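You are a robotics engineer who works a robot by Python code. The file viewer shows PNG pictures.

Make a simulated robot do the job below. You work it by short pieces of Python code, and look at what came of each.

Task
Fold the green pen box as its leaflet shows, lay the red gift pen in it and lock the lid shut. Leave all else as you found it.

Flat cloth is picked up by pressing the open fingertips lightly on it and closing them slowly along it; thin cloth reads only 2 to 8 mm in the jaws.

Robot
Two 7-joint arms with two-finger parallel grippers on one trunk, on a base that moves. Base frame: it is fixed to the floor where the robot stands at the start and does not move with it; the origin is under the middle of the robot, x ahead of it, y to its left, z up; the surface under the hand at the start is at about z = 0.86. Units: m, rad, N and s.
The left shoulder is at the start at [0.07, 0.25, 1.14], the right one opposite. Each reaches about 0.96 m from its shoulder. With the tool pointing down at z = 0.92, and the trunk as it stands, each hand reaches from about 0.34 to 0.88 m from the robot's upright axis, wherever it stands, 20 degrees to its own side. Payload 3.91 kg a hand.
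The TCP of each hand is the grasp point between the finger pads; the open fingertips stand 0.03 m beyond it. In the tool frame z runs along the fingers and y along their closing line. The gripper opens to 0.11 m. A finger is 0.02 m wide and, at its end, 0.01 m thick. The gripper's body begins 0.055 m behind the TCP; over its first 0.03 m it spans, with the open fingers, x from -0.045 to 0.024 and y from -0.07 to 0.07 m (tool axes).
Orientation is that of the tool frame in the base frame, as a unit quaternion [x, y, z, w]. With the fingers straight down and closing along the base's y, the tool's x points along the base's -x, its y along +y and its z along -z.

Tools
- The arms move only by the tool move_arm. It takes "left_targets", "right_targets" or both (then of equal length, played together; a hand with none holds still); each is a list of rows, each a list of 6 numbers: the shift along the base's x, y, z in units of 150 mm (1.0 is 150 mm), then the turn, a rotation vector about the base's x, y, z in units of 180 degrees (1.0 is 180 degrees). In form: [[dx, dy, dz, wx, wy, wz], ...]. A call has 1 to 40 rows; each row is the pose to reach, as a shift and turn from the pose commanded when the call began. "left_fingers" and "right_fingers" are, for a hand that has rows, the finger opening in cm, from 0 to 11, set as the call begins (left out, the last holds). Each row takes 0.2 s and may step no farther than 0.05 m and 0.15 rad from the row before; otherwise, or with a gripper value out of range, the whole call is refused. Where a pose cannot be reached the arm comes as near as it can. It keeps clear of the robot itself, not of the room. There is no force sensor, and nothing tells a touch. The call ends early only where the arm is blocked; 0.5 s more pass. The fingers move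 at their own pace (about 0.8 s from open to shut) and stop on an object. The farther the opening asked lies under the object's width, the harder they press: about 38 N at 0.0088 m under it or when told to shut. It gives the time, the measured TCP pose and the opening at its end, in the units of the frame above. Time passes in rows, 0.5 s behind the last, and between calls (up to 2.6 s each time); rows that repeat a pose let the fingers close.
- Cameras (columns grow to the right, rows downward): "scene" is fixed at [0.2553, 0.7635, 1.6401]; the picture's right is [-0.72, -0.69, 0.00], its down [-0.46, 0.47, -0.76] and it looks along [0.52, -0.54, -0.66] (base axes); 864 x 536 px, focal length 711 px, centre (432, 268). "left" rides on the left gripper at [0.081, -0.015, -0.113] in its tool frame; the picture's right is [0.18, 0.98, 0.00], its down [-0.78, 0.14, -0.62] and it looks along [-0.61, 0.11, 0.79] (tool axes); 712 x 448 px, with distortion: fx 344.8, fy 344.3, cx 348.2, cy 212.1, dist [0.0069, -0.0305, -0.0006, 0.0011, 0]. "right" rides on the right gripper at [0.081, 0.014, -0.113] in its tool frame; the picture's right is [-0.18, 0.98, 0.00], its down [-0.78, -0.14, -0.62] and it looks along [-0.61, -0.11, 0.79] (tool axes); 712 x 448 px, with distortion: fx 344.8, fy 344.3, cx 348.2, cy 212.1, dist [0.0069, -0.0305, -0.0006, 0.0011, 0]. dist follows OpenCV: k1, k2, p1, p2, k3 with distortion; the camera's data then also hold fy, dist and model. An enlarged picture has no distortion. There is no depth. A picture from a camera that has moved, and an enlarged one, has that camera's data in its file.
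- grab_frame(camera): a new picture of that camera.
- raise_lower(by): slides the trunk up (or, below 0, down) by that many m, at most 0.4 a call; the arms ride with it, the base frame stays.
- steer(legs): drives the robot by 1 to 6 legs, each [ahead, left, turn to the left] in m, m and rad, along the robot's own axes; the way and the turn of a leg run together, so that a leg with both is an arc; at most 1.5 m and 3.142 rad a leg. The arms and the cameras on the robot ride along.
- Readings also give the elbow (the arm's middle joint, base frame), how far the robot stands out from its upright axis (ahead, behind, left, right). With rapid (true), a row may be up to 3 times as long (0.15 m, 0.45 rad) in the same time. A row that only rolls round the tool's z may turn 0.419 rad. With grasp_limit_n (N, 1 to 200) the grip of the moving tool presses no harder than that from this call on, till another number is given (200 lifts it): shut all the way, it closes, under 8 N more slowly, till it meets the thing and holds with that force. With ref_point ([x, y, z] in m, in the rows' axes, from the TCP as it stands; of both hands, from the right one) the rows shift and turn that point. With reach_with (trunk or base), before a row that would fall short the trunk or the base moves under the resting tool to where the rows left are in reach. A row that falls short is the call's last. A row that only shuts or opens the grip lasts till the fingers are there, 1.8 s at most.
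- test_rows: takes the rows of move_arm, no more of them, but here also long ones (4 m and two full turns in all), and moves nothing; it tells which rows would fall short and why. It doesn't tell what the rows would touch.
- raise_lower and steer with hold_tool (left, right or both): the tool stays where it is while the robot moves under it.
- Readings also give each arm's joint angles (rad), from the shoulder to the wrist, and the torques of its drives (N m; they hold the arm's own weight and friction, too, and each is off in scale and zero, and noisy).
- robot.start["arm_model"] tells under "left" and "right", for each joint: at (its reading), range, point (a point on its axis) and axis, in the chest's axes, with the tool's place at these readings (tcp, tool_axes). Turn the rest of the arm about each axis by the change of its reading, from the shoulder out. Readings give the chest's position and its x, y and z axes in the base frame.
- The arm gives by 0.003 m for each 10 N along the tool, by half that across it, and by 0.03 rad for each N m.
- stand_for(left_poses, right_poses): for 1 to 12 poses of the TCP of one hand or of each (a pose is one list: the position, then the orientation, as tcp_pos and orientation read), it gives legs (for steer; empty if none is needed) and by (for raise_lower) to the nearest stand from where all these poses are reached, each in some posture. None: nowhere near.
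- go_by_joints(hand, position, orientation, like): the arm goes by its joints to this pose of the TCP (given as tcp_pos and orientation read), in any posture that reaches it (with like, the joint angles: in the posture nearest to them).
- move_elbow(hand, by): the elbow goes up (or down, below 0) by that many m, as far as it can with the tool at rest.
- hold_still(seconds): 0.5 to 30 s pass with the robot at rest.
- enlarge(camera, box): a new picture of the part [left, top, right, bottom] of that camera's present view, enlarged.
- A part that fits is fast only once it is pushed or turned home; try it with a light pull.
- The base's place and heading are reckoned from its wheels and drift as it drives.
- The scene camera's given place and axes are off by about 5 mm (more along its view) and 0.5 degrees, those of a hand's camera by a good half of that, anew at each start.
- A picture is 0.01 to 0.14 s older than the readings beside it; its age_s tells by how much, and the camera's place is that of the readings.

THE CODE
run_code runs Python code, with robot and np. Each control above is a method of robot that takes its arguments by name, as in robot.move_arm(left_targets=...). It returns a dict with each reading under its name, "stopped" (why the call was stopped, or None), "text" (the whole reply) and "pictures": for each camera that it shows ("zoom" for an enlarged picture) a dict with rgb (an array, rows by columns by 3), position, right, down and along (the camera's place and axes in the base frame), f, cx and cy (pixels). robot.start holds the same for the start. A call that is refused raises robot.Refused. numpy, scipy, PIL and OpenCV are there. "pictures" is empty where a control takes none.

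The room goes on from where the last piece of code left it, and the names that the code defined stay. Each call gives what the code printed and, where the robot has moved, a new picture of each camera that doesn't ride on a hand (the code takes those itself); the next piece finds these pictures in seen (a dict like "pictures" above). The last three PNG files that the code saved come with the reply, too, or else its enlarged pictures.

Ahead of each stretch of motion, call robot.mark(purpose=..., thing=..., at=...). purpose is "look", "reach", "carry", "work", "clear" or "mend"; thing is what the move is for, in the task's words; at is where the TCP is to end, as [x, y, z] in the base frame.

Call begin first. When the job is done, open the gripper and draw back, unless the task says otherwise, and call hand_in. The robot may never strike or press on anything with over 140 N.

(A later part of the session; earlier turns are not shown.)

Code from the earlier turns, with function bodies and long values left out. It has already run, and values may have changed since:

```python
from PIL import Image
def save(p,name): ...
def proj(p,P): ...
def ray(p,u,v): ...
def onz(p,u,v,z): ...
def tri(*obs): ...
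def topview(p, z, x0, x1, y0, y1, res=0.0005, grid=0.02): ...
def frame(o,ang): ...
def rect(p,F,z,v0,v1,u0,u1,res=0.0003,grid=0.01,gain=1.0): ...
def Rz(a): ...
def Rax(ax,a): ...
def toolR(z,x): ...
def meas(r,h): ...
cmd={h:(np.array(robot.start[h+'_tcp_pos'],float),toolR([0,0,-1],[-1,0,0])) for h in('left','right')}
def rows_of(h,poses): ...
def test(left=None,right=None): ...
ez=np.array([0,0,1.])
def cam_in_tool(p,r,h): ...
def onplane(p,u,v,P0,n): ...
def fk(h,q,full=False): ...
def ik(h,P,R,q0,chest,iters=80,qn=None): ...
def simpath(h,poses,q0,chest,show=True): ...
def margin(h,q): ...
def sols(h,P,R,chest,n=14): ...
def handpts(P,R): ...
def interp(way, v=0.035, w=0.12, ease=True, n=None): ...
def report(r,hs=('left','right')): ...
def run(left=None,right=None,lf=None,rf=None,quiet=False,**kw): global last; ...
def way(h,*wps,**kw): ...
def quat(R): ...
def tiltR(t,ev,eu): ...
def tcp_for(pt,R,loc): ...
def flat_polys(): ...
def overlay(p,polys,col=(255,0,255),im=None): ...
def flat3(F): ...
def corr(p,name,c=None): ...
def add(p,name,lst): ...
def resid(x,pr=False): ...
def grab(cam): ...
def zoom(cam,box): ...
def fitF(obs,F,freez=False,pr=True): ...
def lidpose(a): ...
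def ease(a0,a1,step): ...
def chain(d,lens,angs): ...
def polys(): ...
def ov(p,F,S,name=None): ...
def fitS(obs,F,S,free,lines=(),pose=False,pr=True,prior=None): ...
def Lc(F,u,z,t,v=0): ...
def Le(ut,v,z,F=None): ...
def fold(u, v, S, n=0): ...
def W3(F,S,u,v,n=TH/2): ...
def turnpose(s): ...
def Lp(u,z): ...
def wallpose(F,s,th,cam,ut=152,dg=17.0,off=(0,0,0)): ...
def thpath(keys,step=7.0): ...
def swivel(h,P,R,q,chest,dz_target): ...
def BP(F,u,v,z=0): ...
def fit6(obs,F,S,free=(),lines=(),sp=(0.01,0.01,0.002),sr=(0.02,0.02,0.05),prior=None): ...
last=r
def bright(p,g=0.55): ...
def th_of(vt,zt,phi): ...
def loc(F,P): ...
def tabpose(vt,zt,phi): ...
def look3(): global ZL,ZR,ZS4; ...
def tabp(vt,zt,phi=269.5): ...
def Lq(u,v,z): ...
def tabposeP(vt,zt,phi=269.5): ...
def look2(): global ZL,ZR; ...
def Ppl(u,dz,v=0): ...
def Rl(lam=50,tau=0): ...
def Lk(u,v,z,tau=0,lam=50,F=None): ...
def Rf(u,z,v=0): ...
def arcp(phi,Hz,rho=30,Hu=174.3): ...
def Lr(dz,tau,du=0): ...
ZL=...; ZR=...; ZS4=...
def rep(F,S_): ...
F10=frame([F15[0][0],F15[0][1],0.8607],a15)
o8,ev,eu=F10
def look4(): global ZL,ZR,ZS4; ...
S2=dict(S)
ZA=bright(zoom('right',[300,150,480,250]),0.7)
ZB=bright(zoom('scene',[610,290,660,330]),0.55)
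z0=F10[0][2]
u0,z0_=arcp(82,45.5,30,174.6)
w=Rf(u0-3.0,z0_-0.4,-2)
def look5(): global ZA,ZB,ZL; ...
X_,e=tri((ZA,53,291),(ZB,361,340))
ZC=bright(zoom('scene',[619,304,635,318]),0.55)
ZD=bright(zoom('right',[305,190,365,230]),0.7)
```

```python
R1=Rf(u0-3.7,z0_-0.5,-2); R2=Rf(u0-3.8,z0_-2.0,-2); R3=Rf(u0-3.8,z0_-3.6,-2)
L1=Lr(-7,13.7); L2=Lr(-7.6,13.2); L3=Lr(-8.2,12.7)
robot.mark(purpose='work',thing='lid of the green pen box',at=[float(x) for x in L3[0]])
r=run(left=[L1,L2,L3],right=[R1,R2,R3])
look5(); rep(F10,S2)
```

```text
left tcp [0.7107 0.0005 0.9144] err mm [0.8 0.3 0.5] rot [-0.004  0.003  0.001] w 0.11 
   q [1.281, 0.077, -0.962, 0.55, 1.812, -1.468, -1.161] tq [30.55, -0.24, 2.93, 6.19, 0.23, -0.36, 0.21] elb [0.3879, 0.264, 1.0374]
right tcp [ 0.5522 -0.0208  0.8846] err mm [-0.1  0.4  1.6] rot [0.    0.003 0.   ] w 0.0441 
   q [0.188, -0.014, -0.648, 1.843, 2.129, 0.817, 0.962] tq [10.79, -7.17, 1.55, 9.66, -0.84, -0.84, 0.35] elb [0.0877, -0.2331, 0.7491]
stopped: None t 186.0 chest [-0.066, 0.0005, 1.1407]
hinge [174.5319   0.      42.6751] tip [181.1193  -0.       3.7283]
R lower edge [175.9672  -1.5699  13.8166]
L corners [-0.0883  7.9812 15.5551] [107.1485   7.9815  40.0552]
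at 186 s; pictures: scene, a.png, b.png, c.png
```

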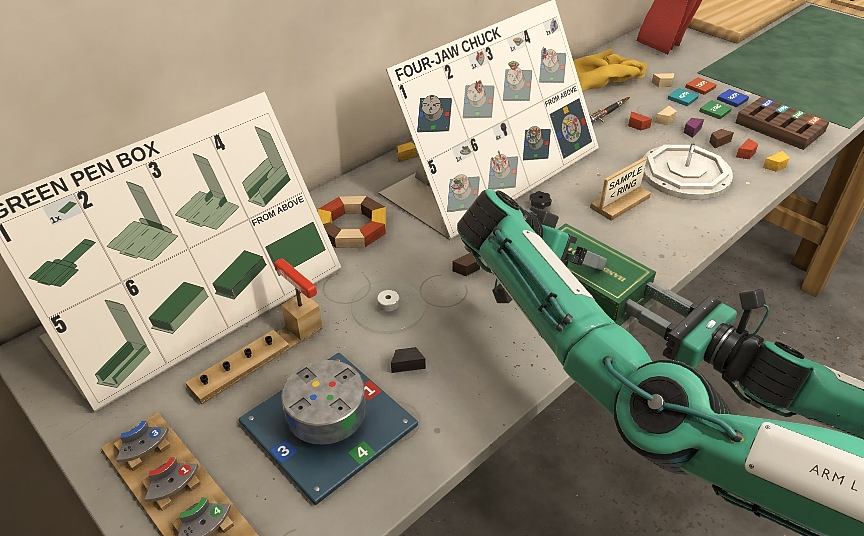

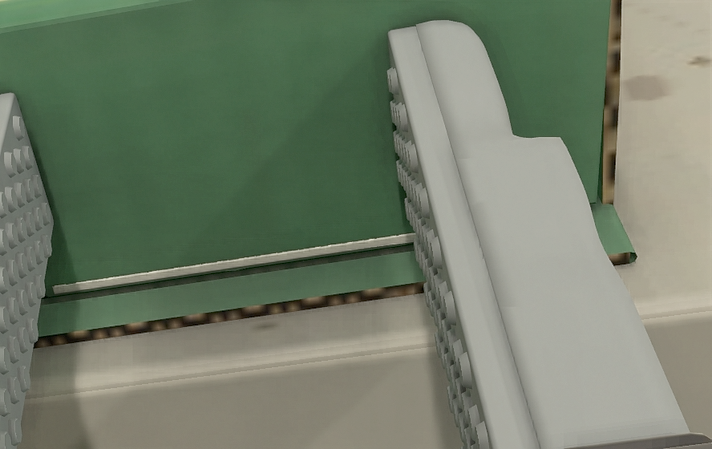

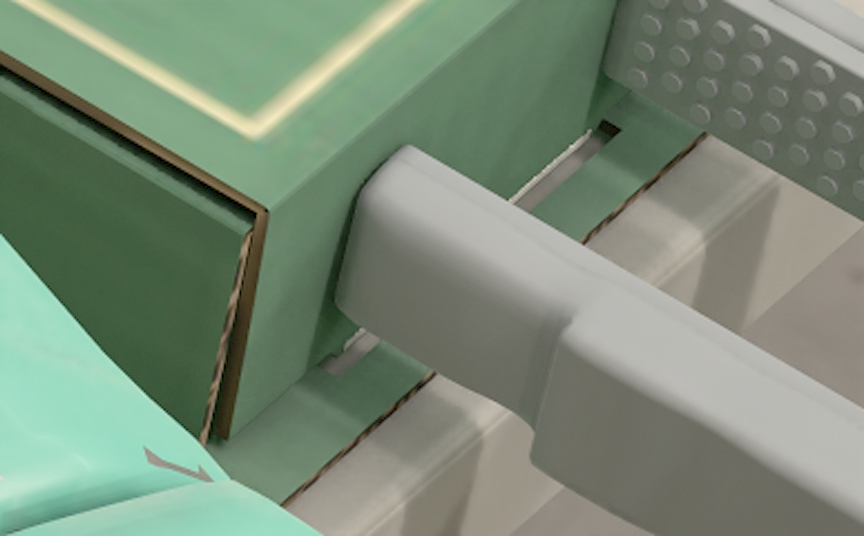

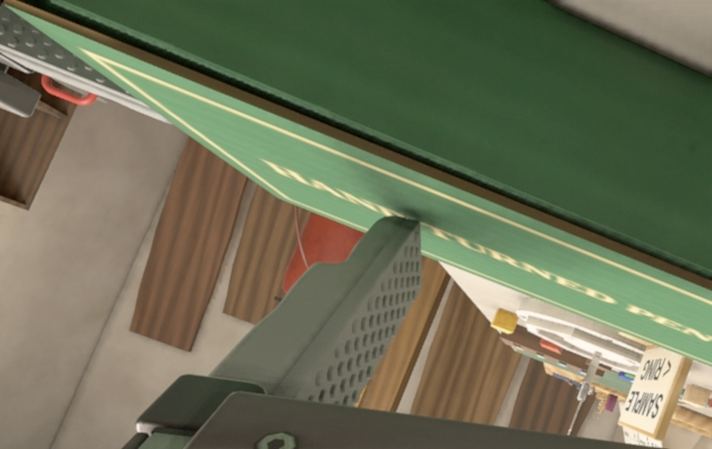

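```python
X_,e=tri((ZA,54,290),(ZB,345,346)); print('bead L',loc(F10,X_).round(1),np.round(e,4))
for p,pts in ((ZA,[(40,308),(220,282),(414,251)]),(ZA,[(40,337),(220,312),(421,283)]),(ZB,[(333,375),(322,367),(380,339),(531,212),(620,129),(605,120)]),(ZB,[(285,502),(434,372),(583,239),(706,132)])):
    print([loc(F10,onz(p,*q,z0+0.00085)).round(1) for q in pts])
for q,v in [((269,210),48.3),((229,439),46.5),((217,435),46.5),((256,212),48.3),((252,232),49.1),((204,444),49.1),((340,357),24.3)]:
    print(q,loc(F10,onplane(ZB,*q,BP(F10,0,v,0),ev)).round(1))
ZC=bright(zoom('scene',[617,304,635,318]),0.55); save(ZC,'a.png')
ZD=bright(zoom('right',[305,190,365,230]),0.7); save(ZD,'b.png')
ZE=bright(zoom('right',[430,160,490,210]),0.7); save(ZE,'c.png')
```

```text
bead L [175.6  24.6   2.6] [0.0002 0.0002]
[array([176.6,  26.8,   0.9]), array([176.6,   1.9,   0.9]), array([176. , -24.2,   0.9])]
[array([183. ,  26.2,   0.9]), array([183.1,   2. ,   0.9]), array([183.1, -24.1,   0.9])]
[array([176.7,  28. ,   0.9]), array([175.1,  27.8,   0.9]), array([177.2,  19.2,   0.9]), array([177.5, -10.8,   0.9]), array([177. , -30.1,   0.9]), array([174.9, -30.2,   0.8])]
[array([184.5,  48.7,   0.9]), array([184.5,  19.3,   0.9]), array([184.3, -11.3,   0.9]), array([184.3, -36.9,   0.8])]
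(269, 210) [174.3  48.3  39.4]
(229, 439) [175.1  46.5   2.5]
(217, 435) [173.6  46.5   2.1]
(256, 212) [172.8  48.3  38. ]
(252, 232) [173.3  49.1  35.8]
(204, 444) [173.5  49.1   2.5]
(340, 357) [175.3  24.3   0.2]
at 186 s; pictures: a.png, b.png, c.png
```

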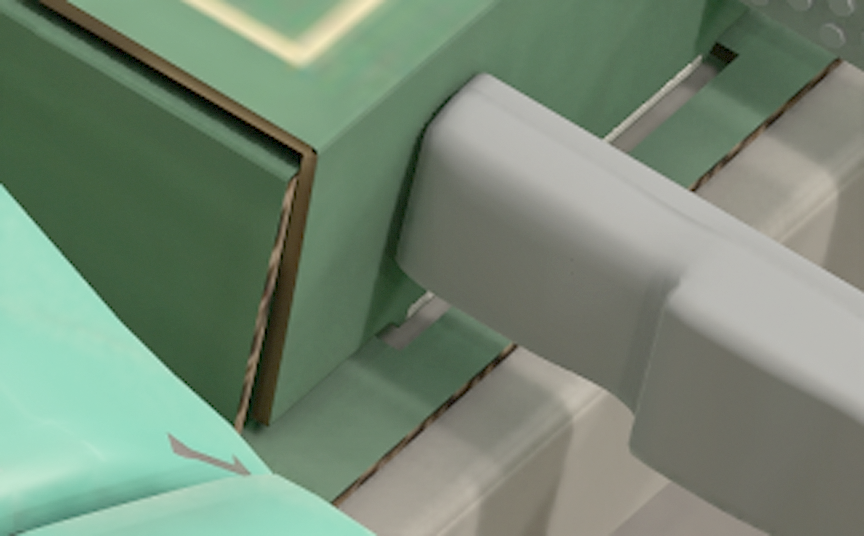

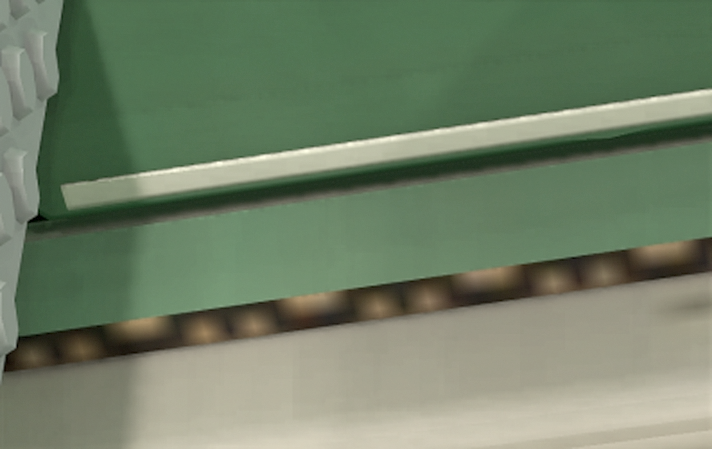

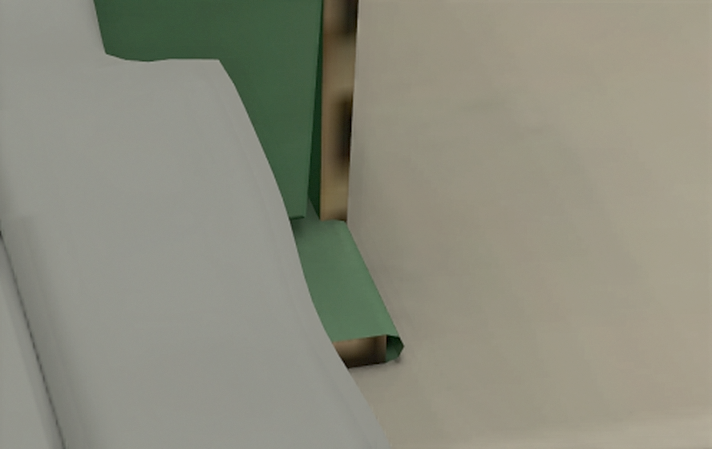

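```python
R4=Rf(u0-3.6,z0_-5.0,-2)
Ls=[Lr(-8.2-4.0*k/4,12.7-3.6*k/4) for k in (1,2,3,4)]
robot.mark(purpose='work',thing='lid of the green pen box',at=[float(x) for x in Ls[-1][0]])
r=run(left=Ls,right=way('right',R4,n=4))
look5(); rep(F10,S2)
```

```text
left tcp [0.7093 0.0009 0.9155] err mm [1.7 0.6 8.7] rot [-0.017  0.026  0.006] w 0.11 
   q [1.257, 0.106, -0.953, 0.621, 1.803, -1.429, -1.155] tq [20.64, -0.77, -1.02, 3.06, -2.02, -0.95, -0.53] elb [0.3843, 0.2779, 1.0245]
right tcp [ 0.5523 -0.0216  0.8819] err mm [ 0.2 -0.4  0.3] rot [ 0.     0.003 -0.002] w 0.0441 
   q [0.187, -0.012, -0.646, 1.84, 2.122, 0.812, 0.97] tq [12.07, -7.06, 0.66, 8.94, -0.61, -0.7, 0.26] elb [0.0888, -0.233, 0.7489]
stopped: None t 187.0 chest [-0.066, 0.0006, 1.1395]
hinge [174.5319   0.      42.6751] tip [181.1193  -0.       3.7283]
R lower edge [175.8444  -2.4501  11.1166]
L corners [-0.2818  8.1469 18.8411] [107.8582   7.7695  38.9806]
at 187 s; pictures: scene, a.png, b.png, c.png
```

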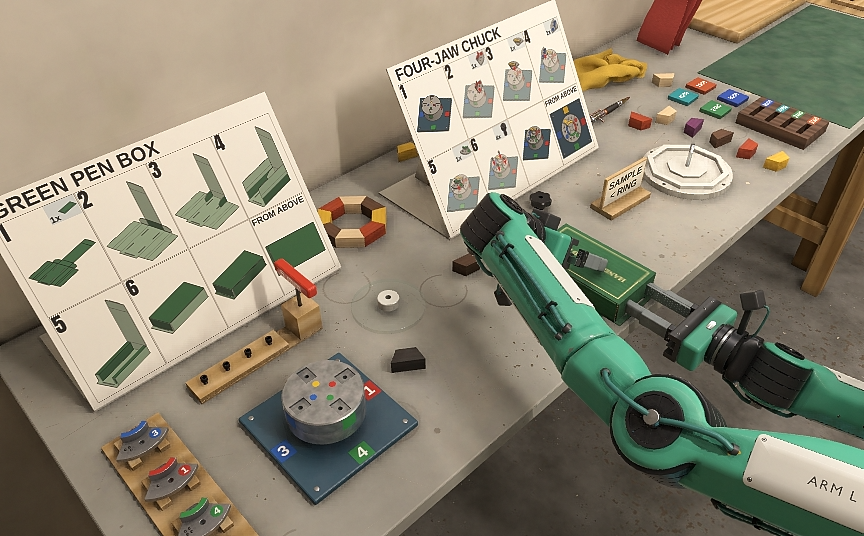

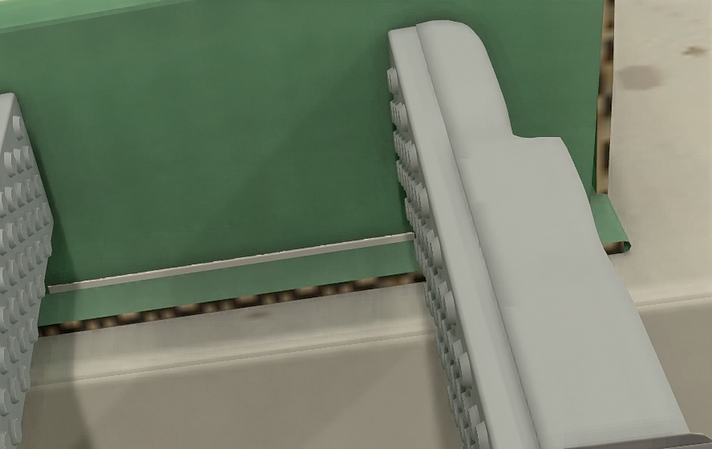

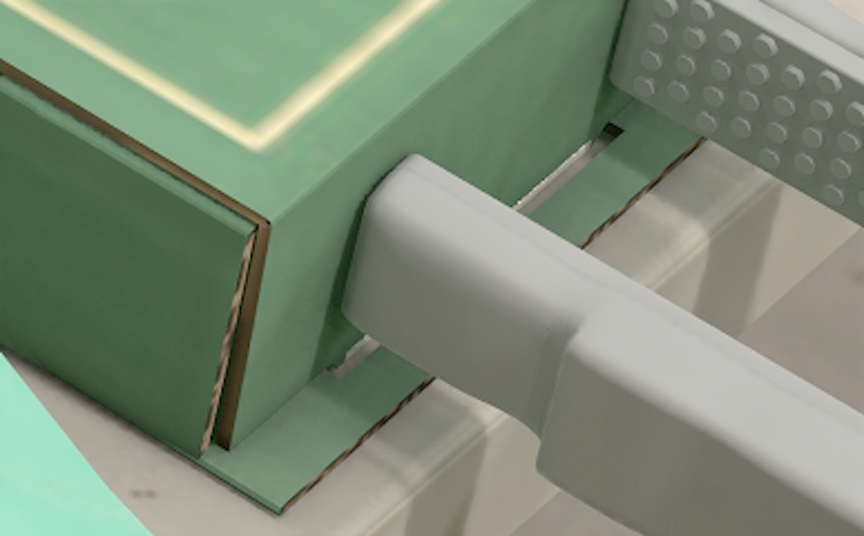

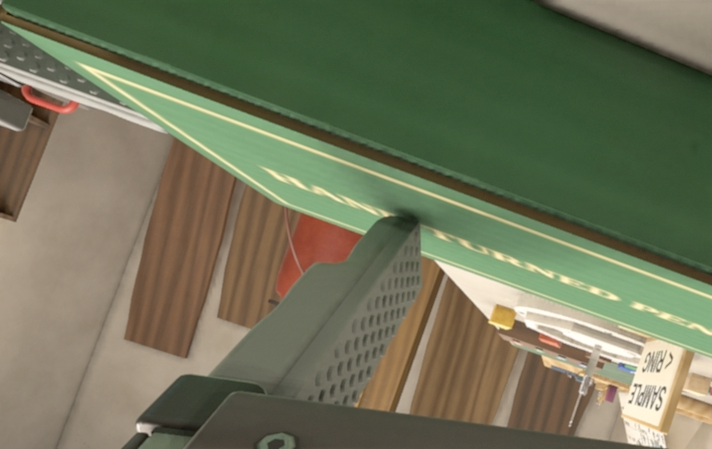

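```python
X_,e=tri((ZA,49,290),(ZB,347,357)); print('bead L',loc(F10,X_).round(1),np.round(e,4))
for q,v in [((270,223),48.3),((229,449),46.5),((217,445),46.5),((257,225),48.3),((253,232),49.1),((204,454),49.1)]:
    print(q,loc(F10,onplane(ZB,*q,BP(F10,0,v,0),ev)).round(1))
ZC=bright(zoom('scene',[617,304,635,318]),0.55); save(ZC,'a.png')
ZD=bright(zoom('right',[305,190,365,230]),0.7); save(ZD,'b.png')
ZE=bright(zoom('right',[430,160,490,210]),0.7); save(ZE,'c.png')
print(last['text'])
```

```text
bead L [176.4  24.7   1. ] [0.0002 0.0002]
(270, 223) [174.7  48.3  37.7]
(229, 449) [175.4  46.5   1.1]
(217, 445) [173.8  46.5   0.7]
(257, 225) [173.3  48.3  36.4]
(253, 232) [173.4  49.1  35.9]
(204, 454) [173.8  49.1   1. ]
clock: 187.0
left_tcp_pos: [0.7093, 0.0009, 0.9155]
left_orientation: [0.616, 0.656, -0.365, 0.24]
left_gripper_width: 0.11
left_joint angles: [1.257, 0.106, -0.953, 0.621, 1.803, -1.429, -1.155]
left_joint torques: [20.64, -0.77, -1.02, 3.06, -2.02, -0.95, -0.53]
left_elbow: [0.3843, 0.2779, 1.0245]
right_tcp_pos: [0.5523, -0.0216, 0.8819]
right_orientation: [0.708, -0.011, 0.706, 0.011]
right_gripper_width: 0.0441
right_joint angles: [0.187, -0.012, -0.646, 1.84, 2.122, 0.812, 0.97]
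right_joint torques: [12.07, -7.06, 0.66, 8.94, -0.61, -0.7, 0.26]
right_elbow: [0.0888, -0.233, 0.7489]
left joints allow a turn about the tool's z of: [1.745, -4.189]
right joints allow a turn about the tool's z of: [0.698, -5.061]
trunk travel left (down, up): [-0.575, 0.365]
robot x, y, heading: [-0.0667, 0.0016, -0.003]
stands out: [0.857, 0.29, 0.362, 0.319]
chest position: [-0.066, 0.0006, 1.1395]
chest axes: [[1.0, 0.0, -0.0029], [0.0, 1.0, -0.0003], [0.0029, 0.0003, 1.0]]
at 187 s; pictures: a.png, b.png, c.png
```

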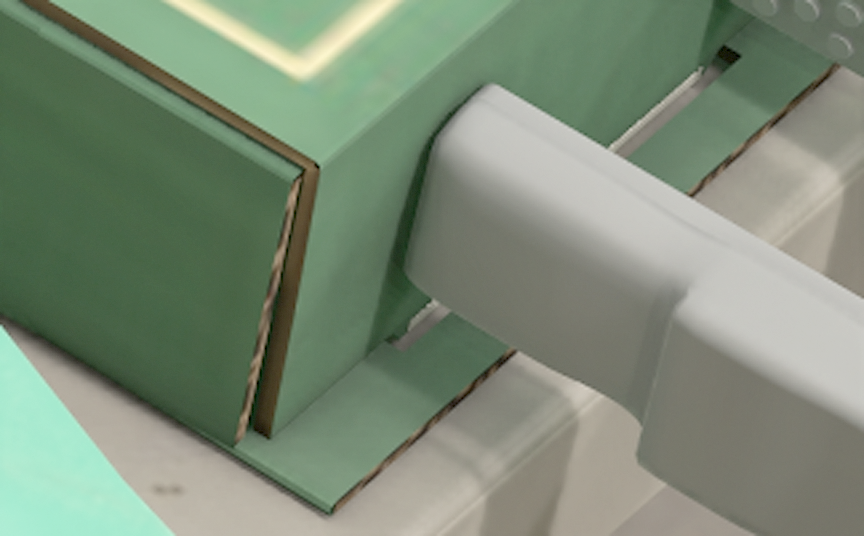

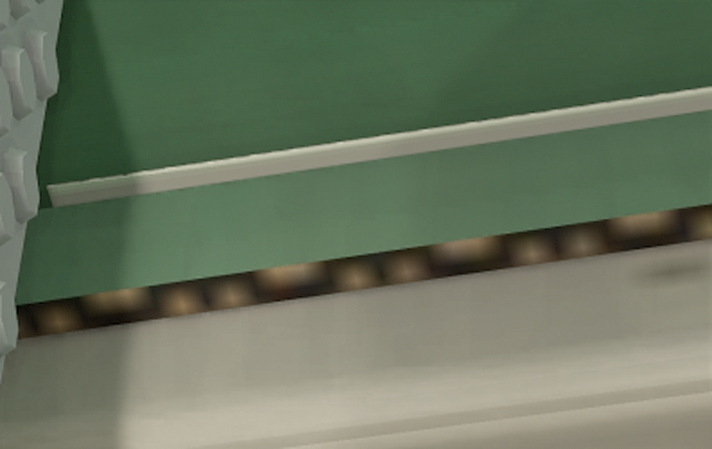

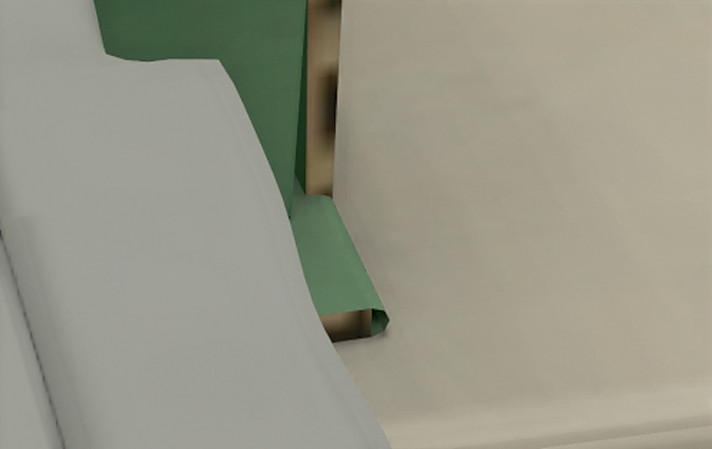

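```python
R5=Rf(u0-0.4,z0_-4.5,-2)
La=cmd['left']; Lb=Lr(-6,14.5,-2)
robot.mark(purpose='clear',thing='lid of the green pen box',at=[float(x) for x in Lb[0]])
r=run(left=[La,La]+way('left',Lb,n=4),right=way('right',R5,n=2))
look5(); rep(F10,S2)
```

```text
left tcp [0.7126 0.0005 0.9168] err mm [-0.5  0.4 -0.8] rot [-0.003 -0.002 -0.004] w 0.11 
   q [1.3, 0.051, -0.951, 0.487, 1.81, -1.496, -1.169] tq [32.32, 0.08, 3.4, 6.11, 0.37, 0.16, 0.19] elb [0.3892, 0.2552, 1.0436]
right tcp [ 0.5485 -0.0215  0.8837] err mm [-0.4 -0.4  1.6] rot [-0.001  0.003 -0.004] w 0.0441 
   q [0.182, -0.012, -0.649, 1.848, 2.121, 0.817, 0.965] tq [11.22, -6.92, 1.44, 9.15, -0.53, -0.67, 0.15] elb [0.0878, -0.2363, 0.7508]
stopped: None t 189.2 chest [-0.0643, -0.0003, 1.1402]
hinge [174.5319   0.      42.6751] tip [181.1193  -0.       3.7283]
R lower edge [179.6457  -2.5149  12.9173]
L corners [-0.8974  7.8614 16.7027] [105.6603   8.3237  44.0019]
at 189 s; pictures: scene, a.png, b.png, c.png
```

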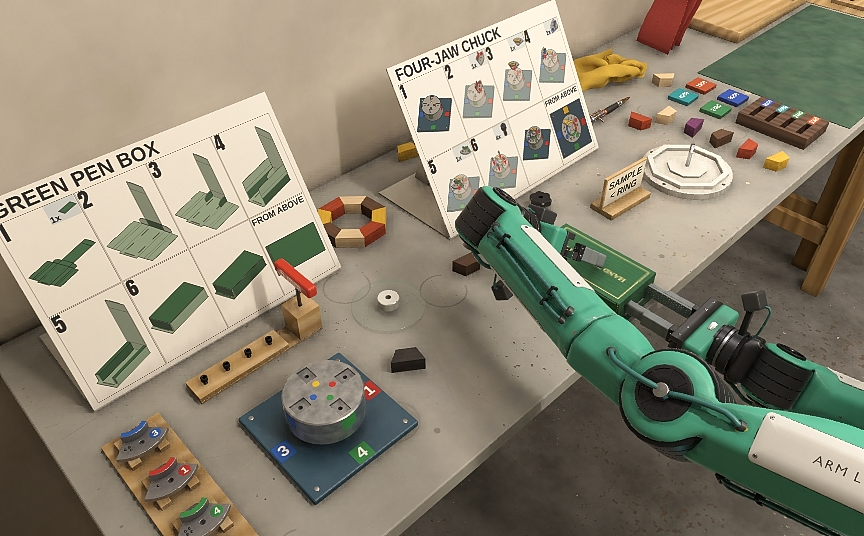

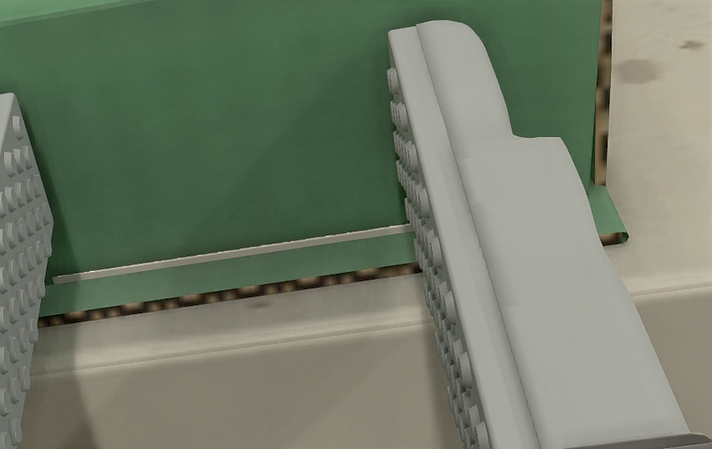

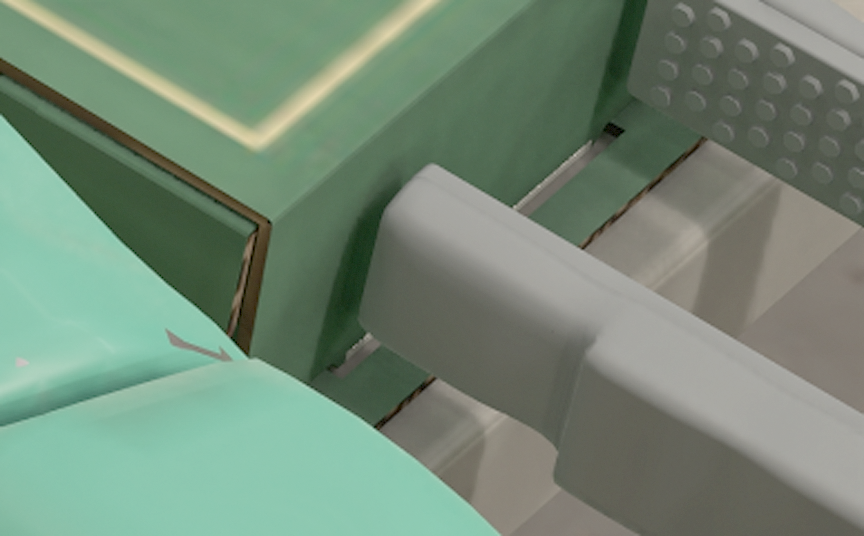

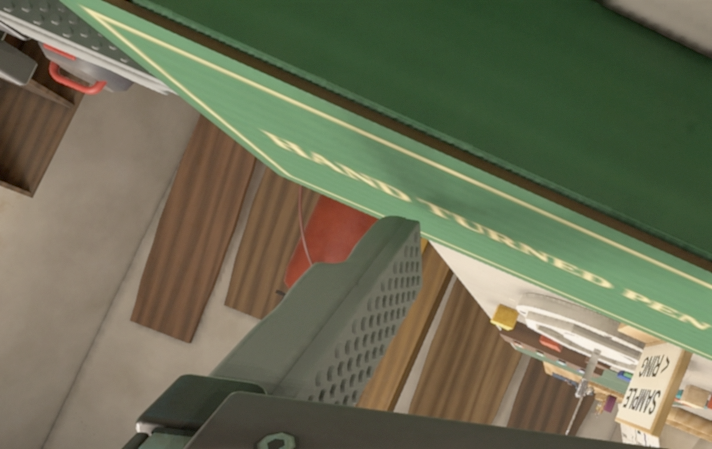

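```python
pL,RL=cmd['left']; pR,RR=cmd['right']
l1=(pL-eu*0.001+ez*0.022+ev*0.016,RL)
l2=(pL+ez*0.075+ev*0.06+eu*0.015,RL)
l3=(np.array([0.56,0.23,1.07]),Rl(35,5))
r1=(pR+eu*0.03+ez*0.004,RR)
r2=(pR+eu*0.065+ez*0.05-ev*0.03,Rax(ev,10)@RR)
r3=(np.array([0.47,-0.17,1.02]),Rax(ev,30)@RR)
print((r3[1]@[0,0,1]).round(2),(l3[1]@[0,0,1]).round(2))
PL=way('left',l1,l2,l3,n=12); PR=way('right',r1,r2,r3,n=12)
print(len(PL),len(PR)); print(test(left=PL,right=PR)['text'])
for a,b in zip(PL,PR): print(a[0].round(3),b[0].round(3))
```

```text
[ 0.87 -0.02 -0.5 ] [-0.09 -0.57 -0.82]
12 12
every row is in reach
[0.714 0.005 0.924] [ 0.543 -0.021  0.883]
[0.714 0.019 0.943] [ 0.526 -0.02   0.885]
[0.707 0.04  0.968] [ 0.509 -0.028  0.899]
[0.7   0.061 0.993] [ 0.496 -0.039  0.916]
[0.68  0.085 1.004] [ 0.483 -0.051  0.933]
[0.659 0.11  1.015] [ 0.481 -0.071  0.948]
[0.639 0.134 1.026] [ 0.479 -0.091  0.963]
[0.619 0.159 1.037] [ 0.476 -0.111  0.977]
[0.599 0.183 1.049] [ 0.474 -0.131  0.992]
[0.579 0.207 1.06 ] [ 0.472 -0.151  1.006]
[0.565 0.224 1.067] [ 0.471 -0.165  1.017]
[0.56 0.23 1.07] [ 0.47 -0.17  1.02]
at 189 s; pictures: scene
```

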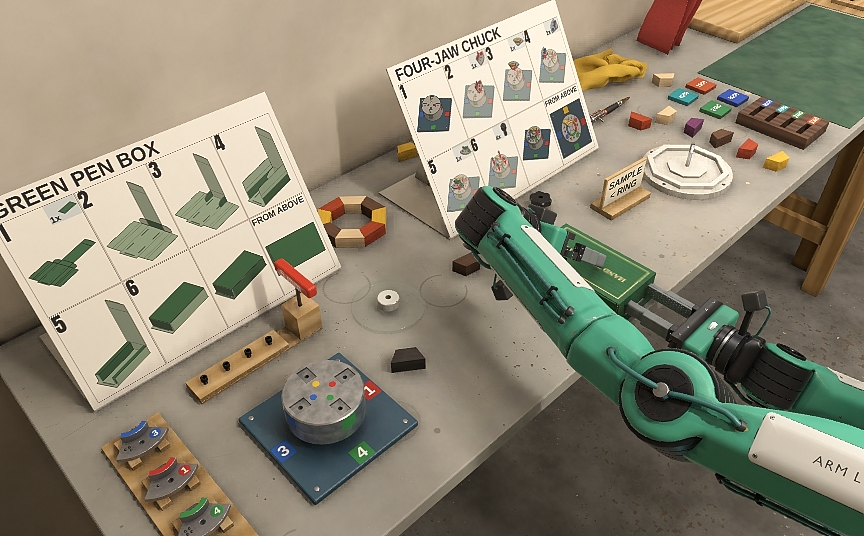

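```python
l3=(np.array([0.56,0.38,1.08]),Rl(40,5))
PL=way('left',l1,l2,l3,n=15); PR=way('right',r1,r2,r3,n=15)
t=test(left=PL,right=PR)['text']; print(t)
if 'every row' in t:
    robot.mark(purpose='clear',thing='green pen box',at=[float(x) for x in l3[0]])
    r=run(left=PL,right=PR,lf=11,rf=8)
    ZS=bright(zoom('scene',[530,195,690,345]),0.65); save(ZS,'a.png')
    gl=grab('left'); gr=grab('right'); save(bright(gl,0.8),'b.png'); save(bright(gr,0.8),'c.png')
```

```text
every row is in reach
left tcp [0.5593 0.3795 1.082 ] err mm [-0.7 -0.5  2. ] rot [-0.002  0.006  0.002] w 0.11 
   q [1.258, 0.942, -0.803, 1.335, 1.972, -1.827, -1.056] tq [23.52, 4.65, 7.07, 2.94, 0.17, 0.2, 0.21] elb [0.2383, 0.5633, 1.076]
right tcp [ 0.4707 -0.1683  1.0214] err mm [0.7 1.7 1.4] rot [ 0.001 -0.    -0.005] w 0.0798 
   q [0.361, -0.136, -0.236, 2.409, 2.857, 1.744, 0.068] tq [12.44, -4.38, -0.36, 4.79, -0.04, -1.06, 0.29] elb [0.1588, -0.1911, 0.777]
stopped: None t 193.1 chest [-0.0659, 0.0022, 1.1404]
at 193 s; pictures: scene, a.png, b.png, c.png
```

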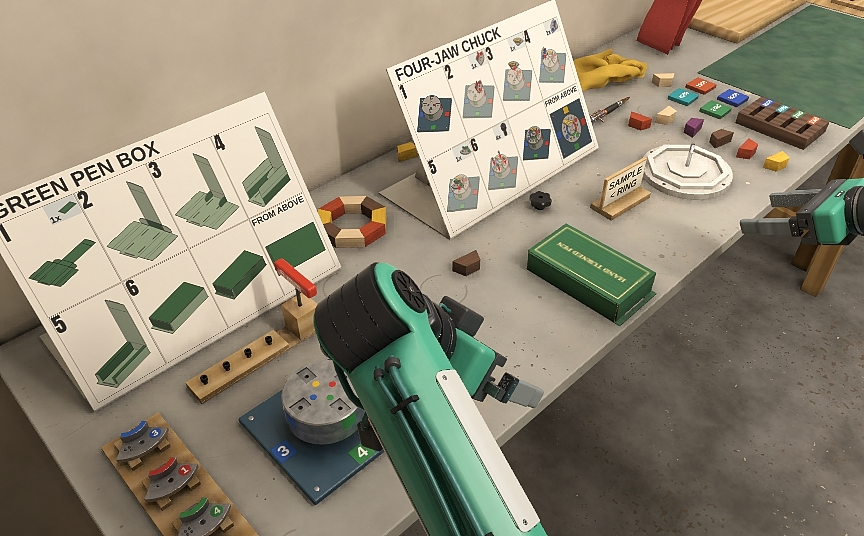

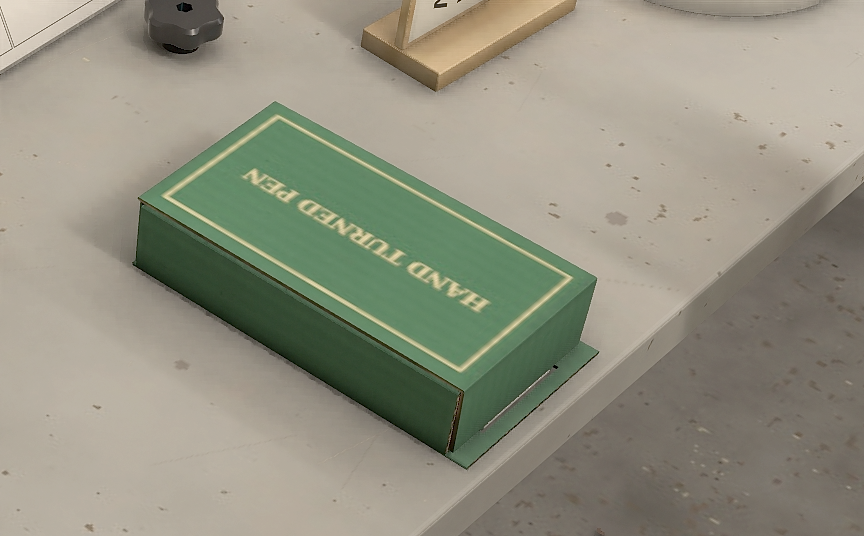

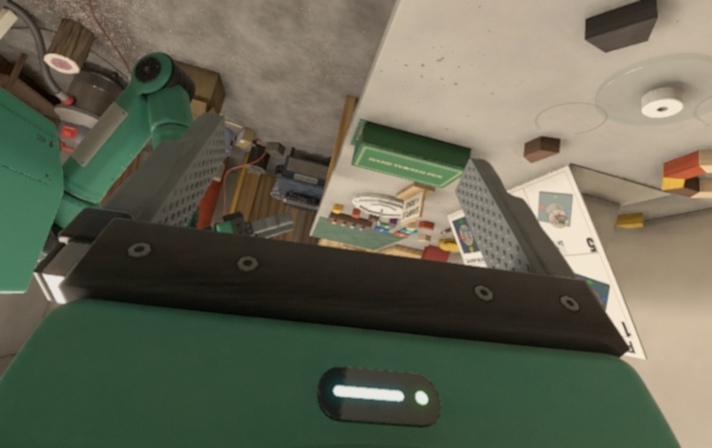

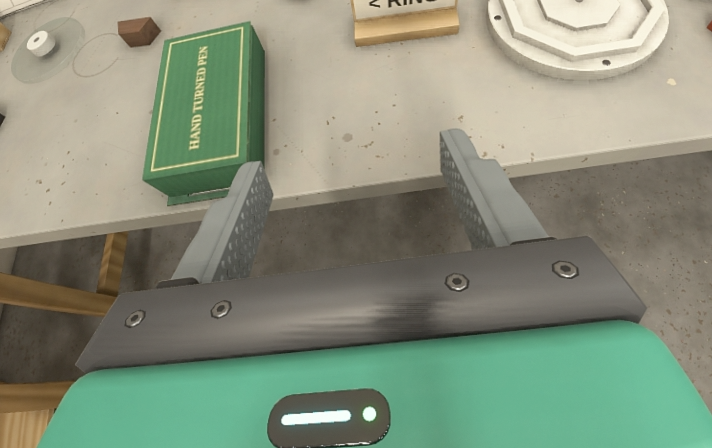

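```python
ZB=bright(zoom('scene',[606,278,666,328]),0.55); save(ZB,'a.png')
a=robot.start['pictures']['scene']['rgb']; b=grab('scene')['rgb']
Image.fromarray(np.vstack([a,b]).astype(np.uint8)).save('b.png')
ZLf=zoom('scene',[130,200,340,350]); save(ZLf,'c.png')
for q,v in [((0,0),0)][:0]: pass
```

```text
at 193 s; pictures: a.png, b.png, c.png
```

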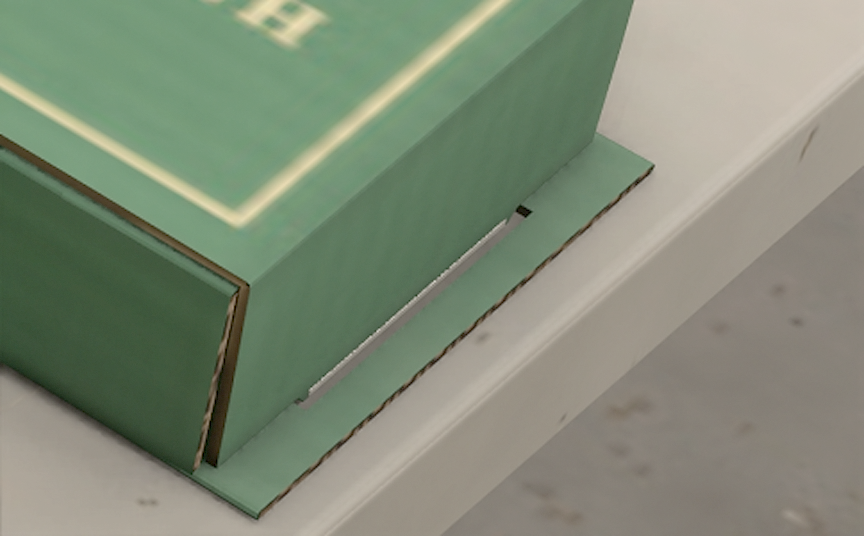

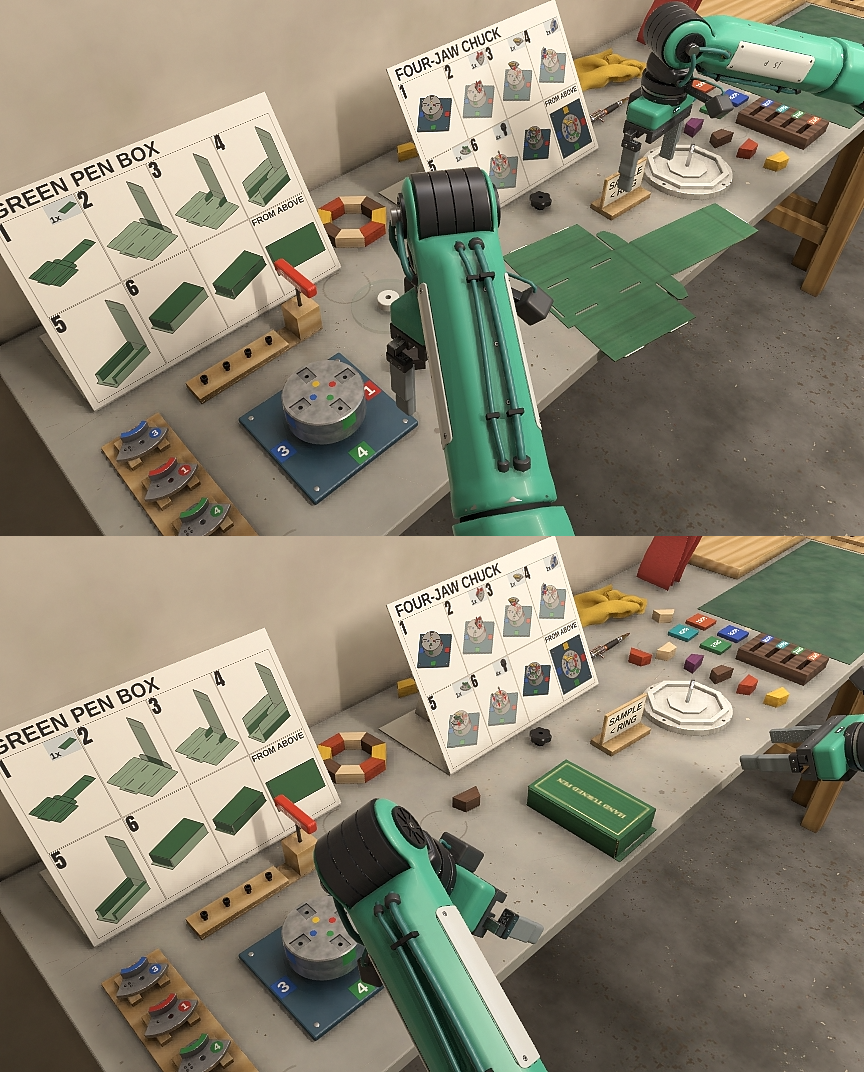

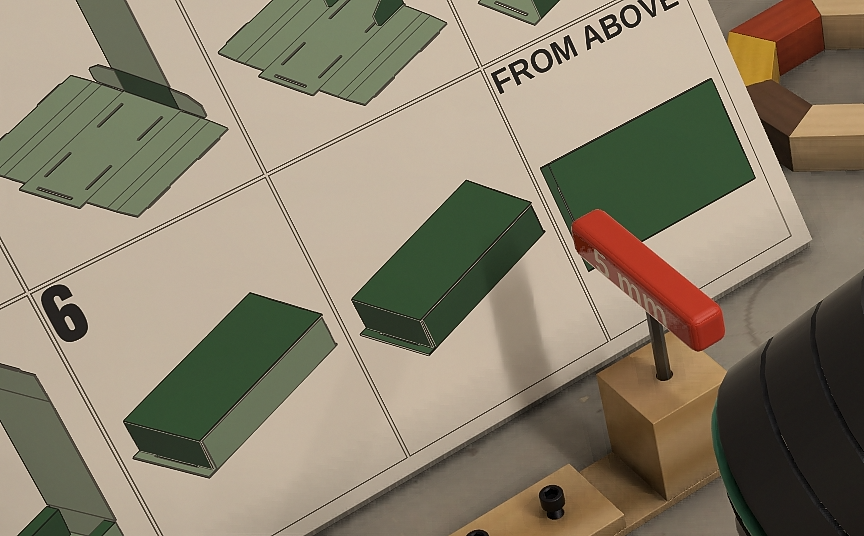

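Request:
hand_in()

```text
Handed in.
```

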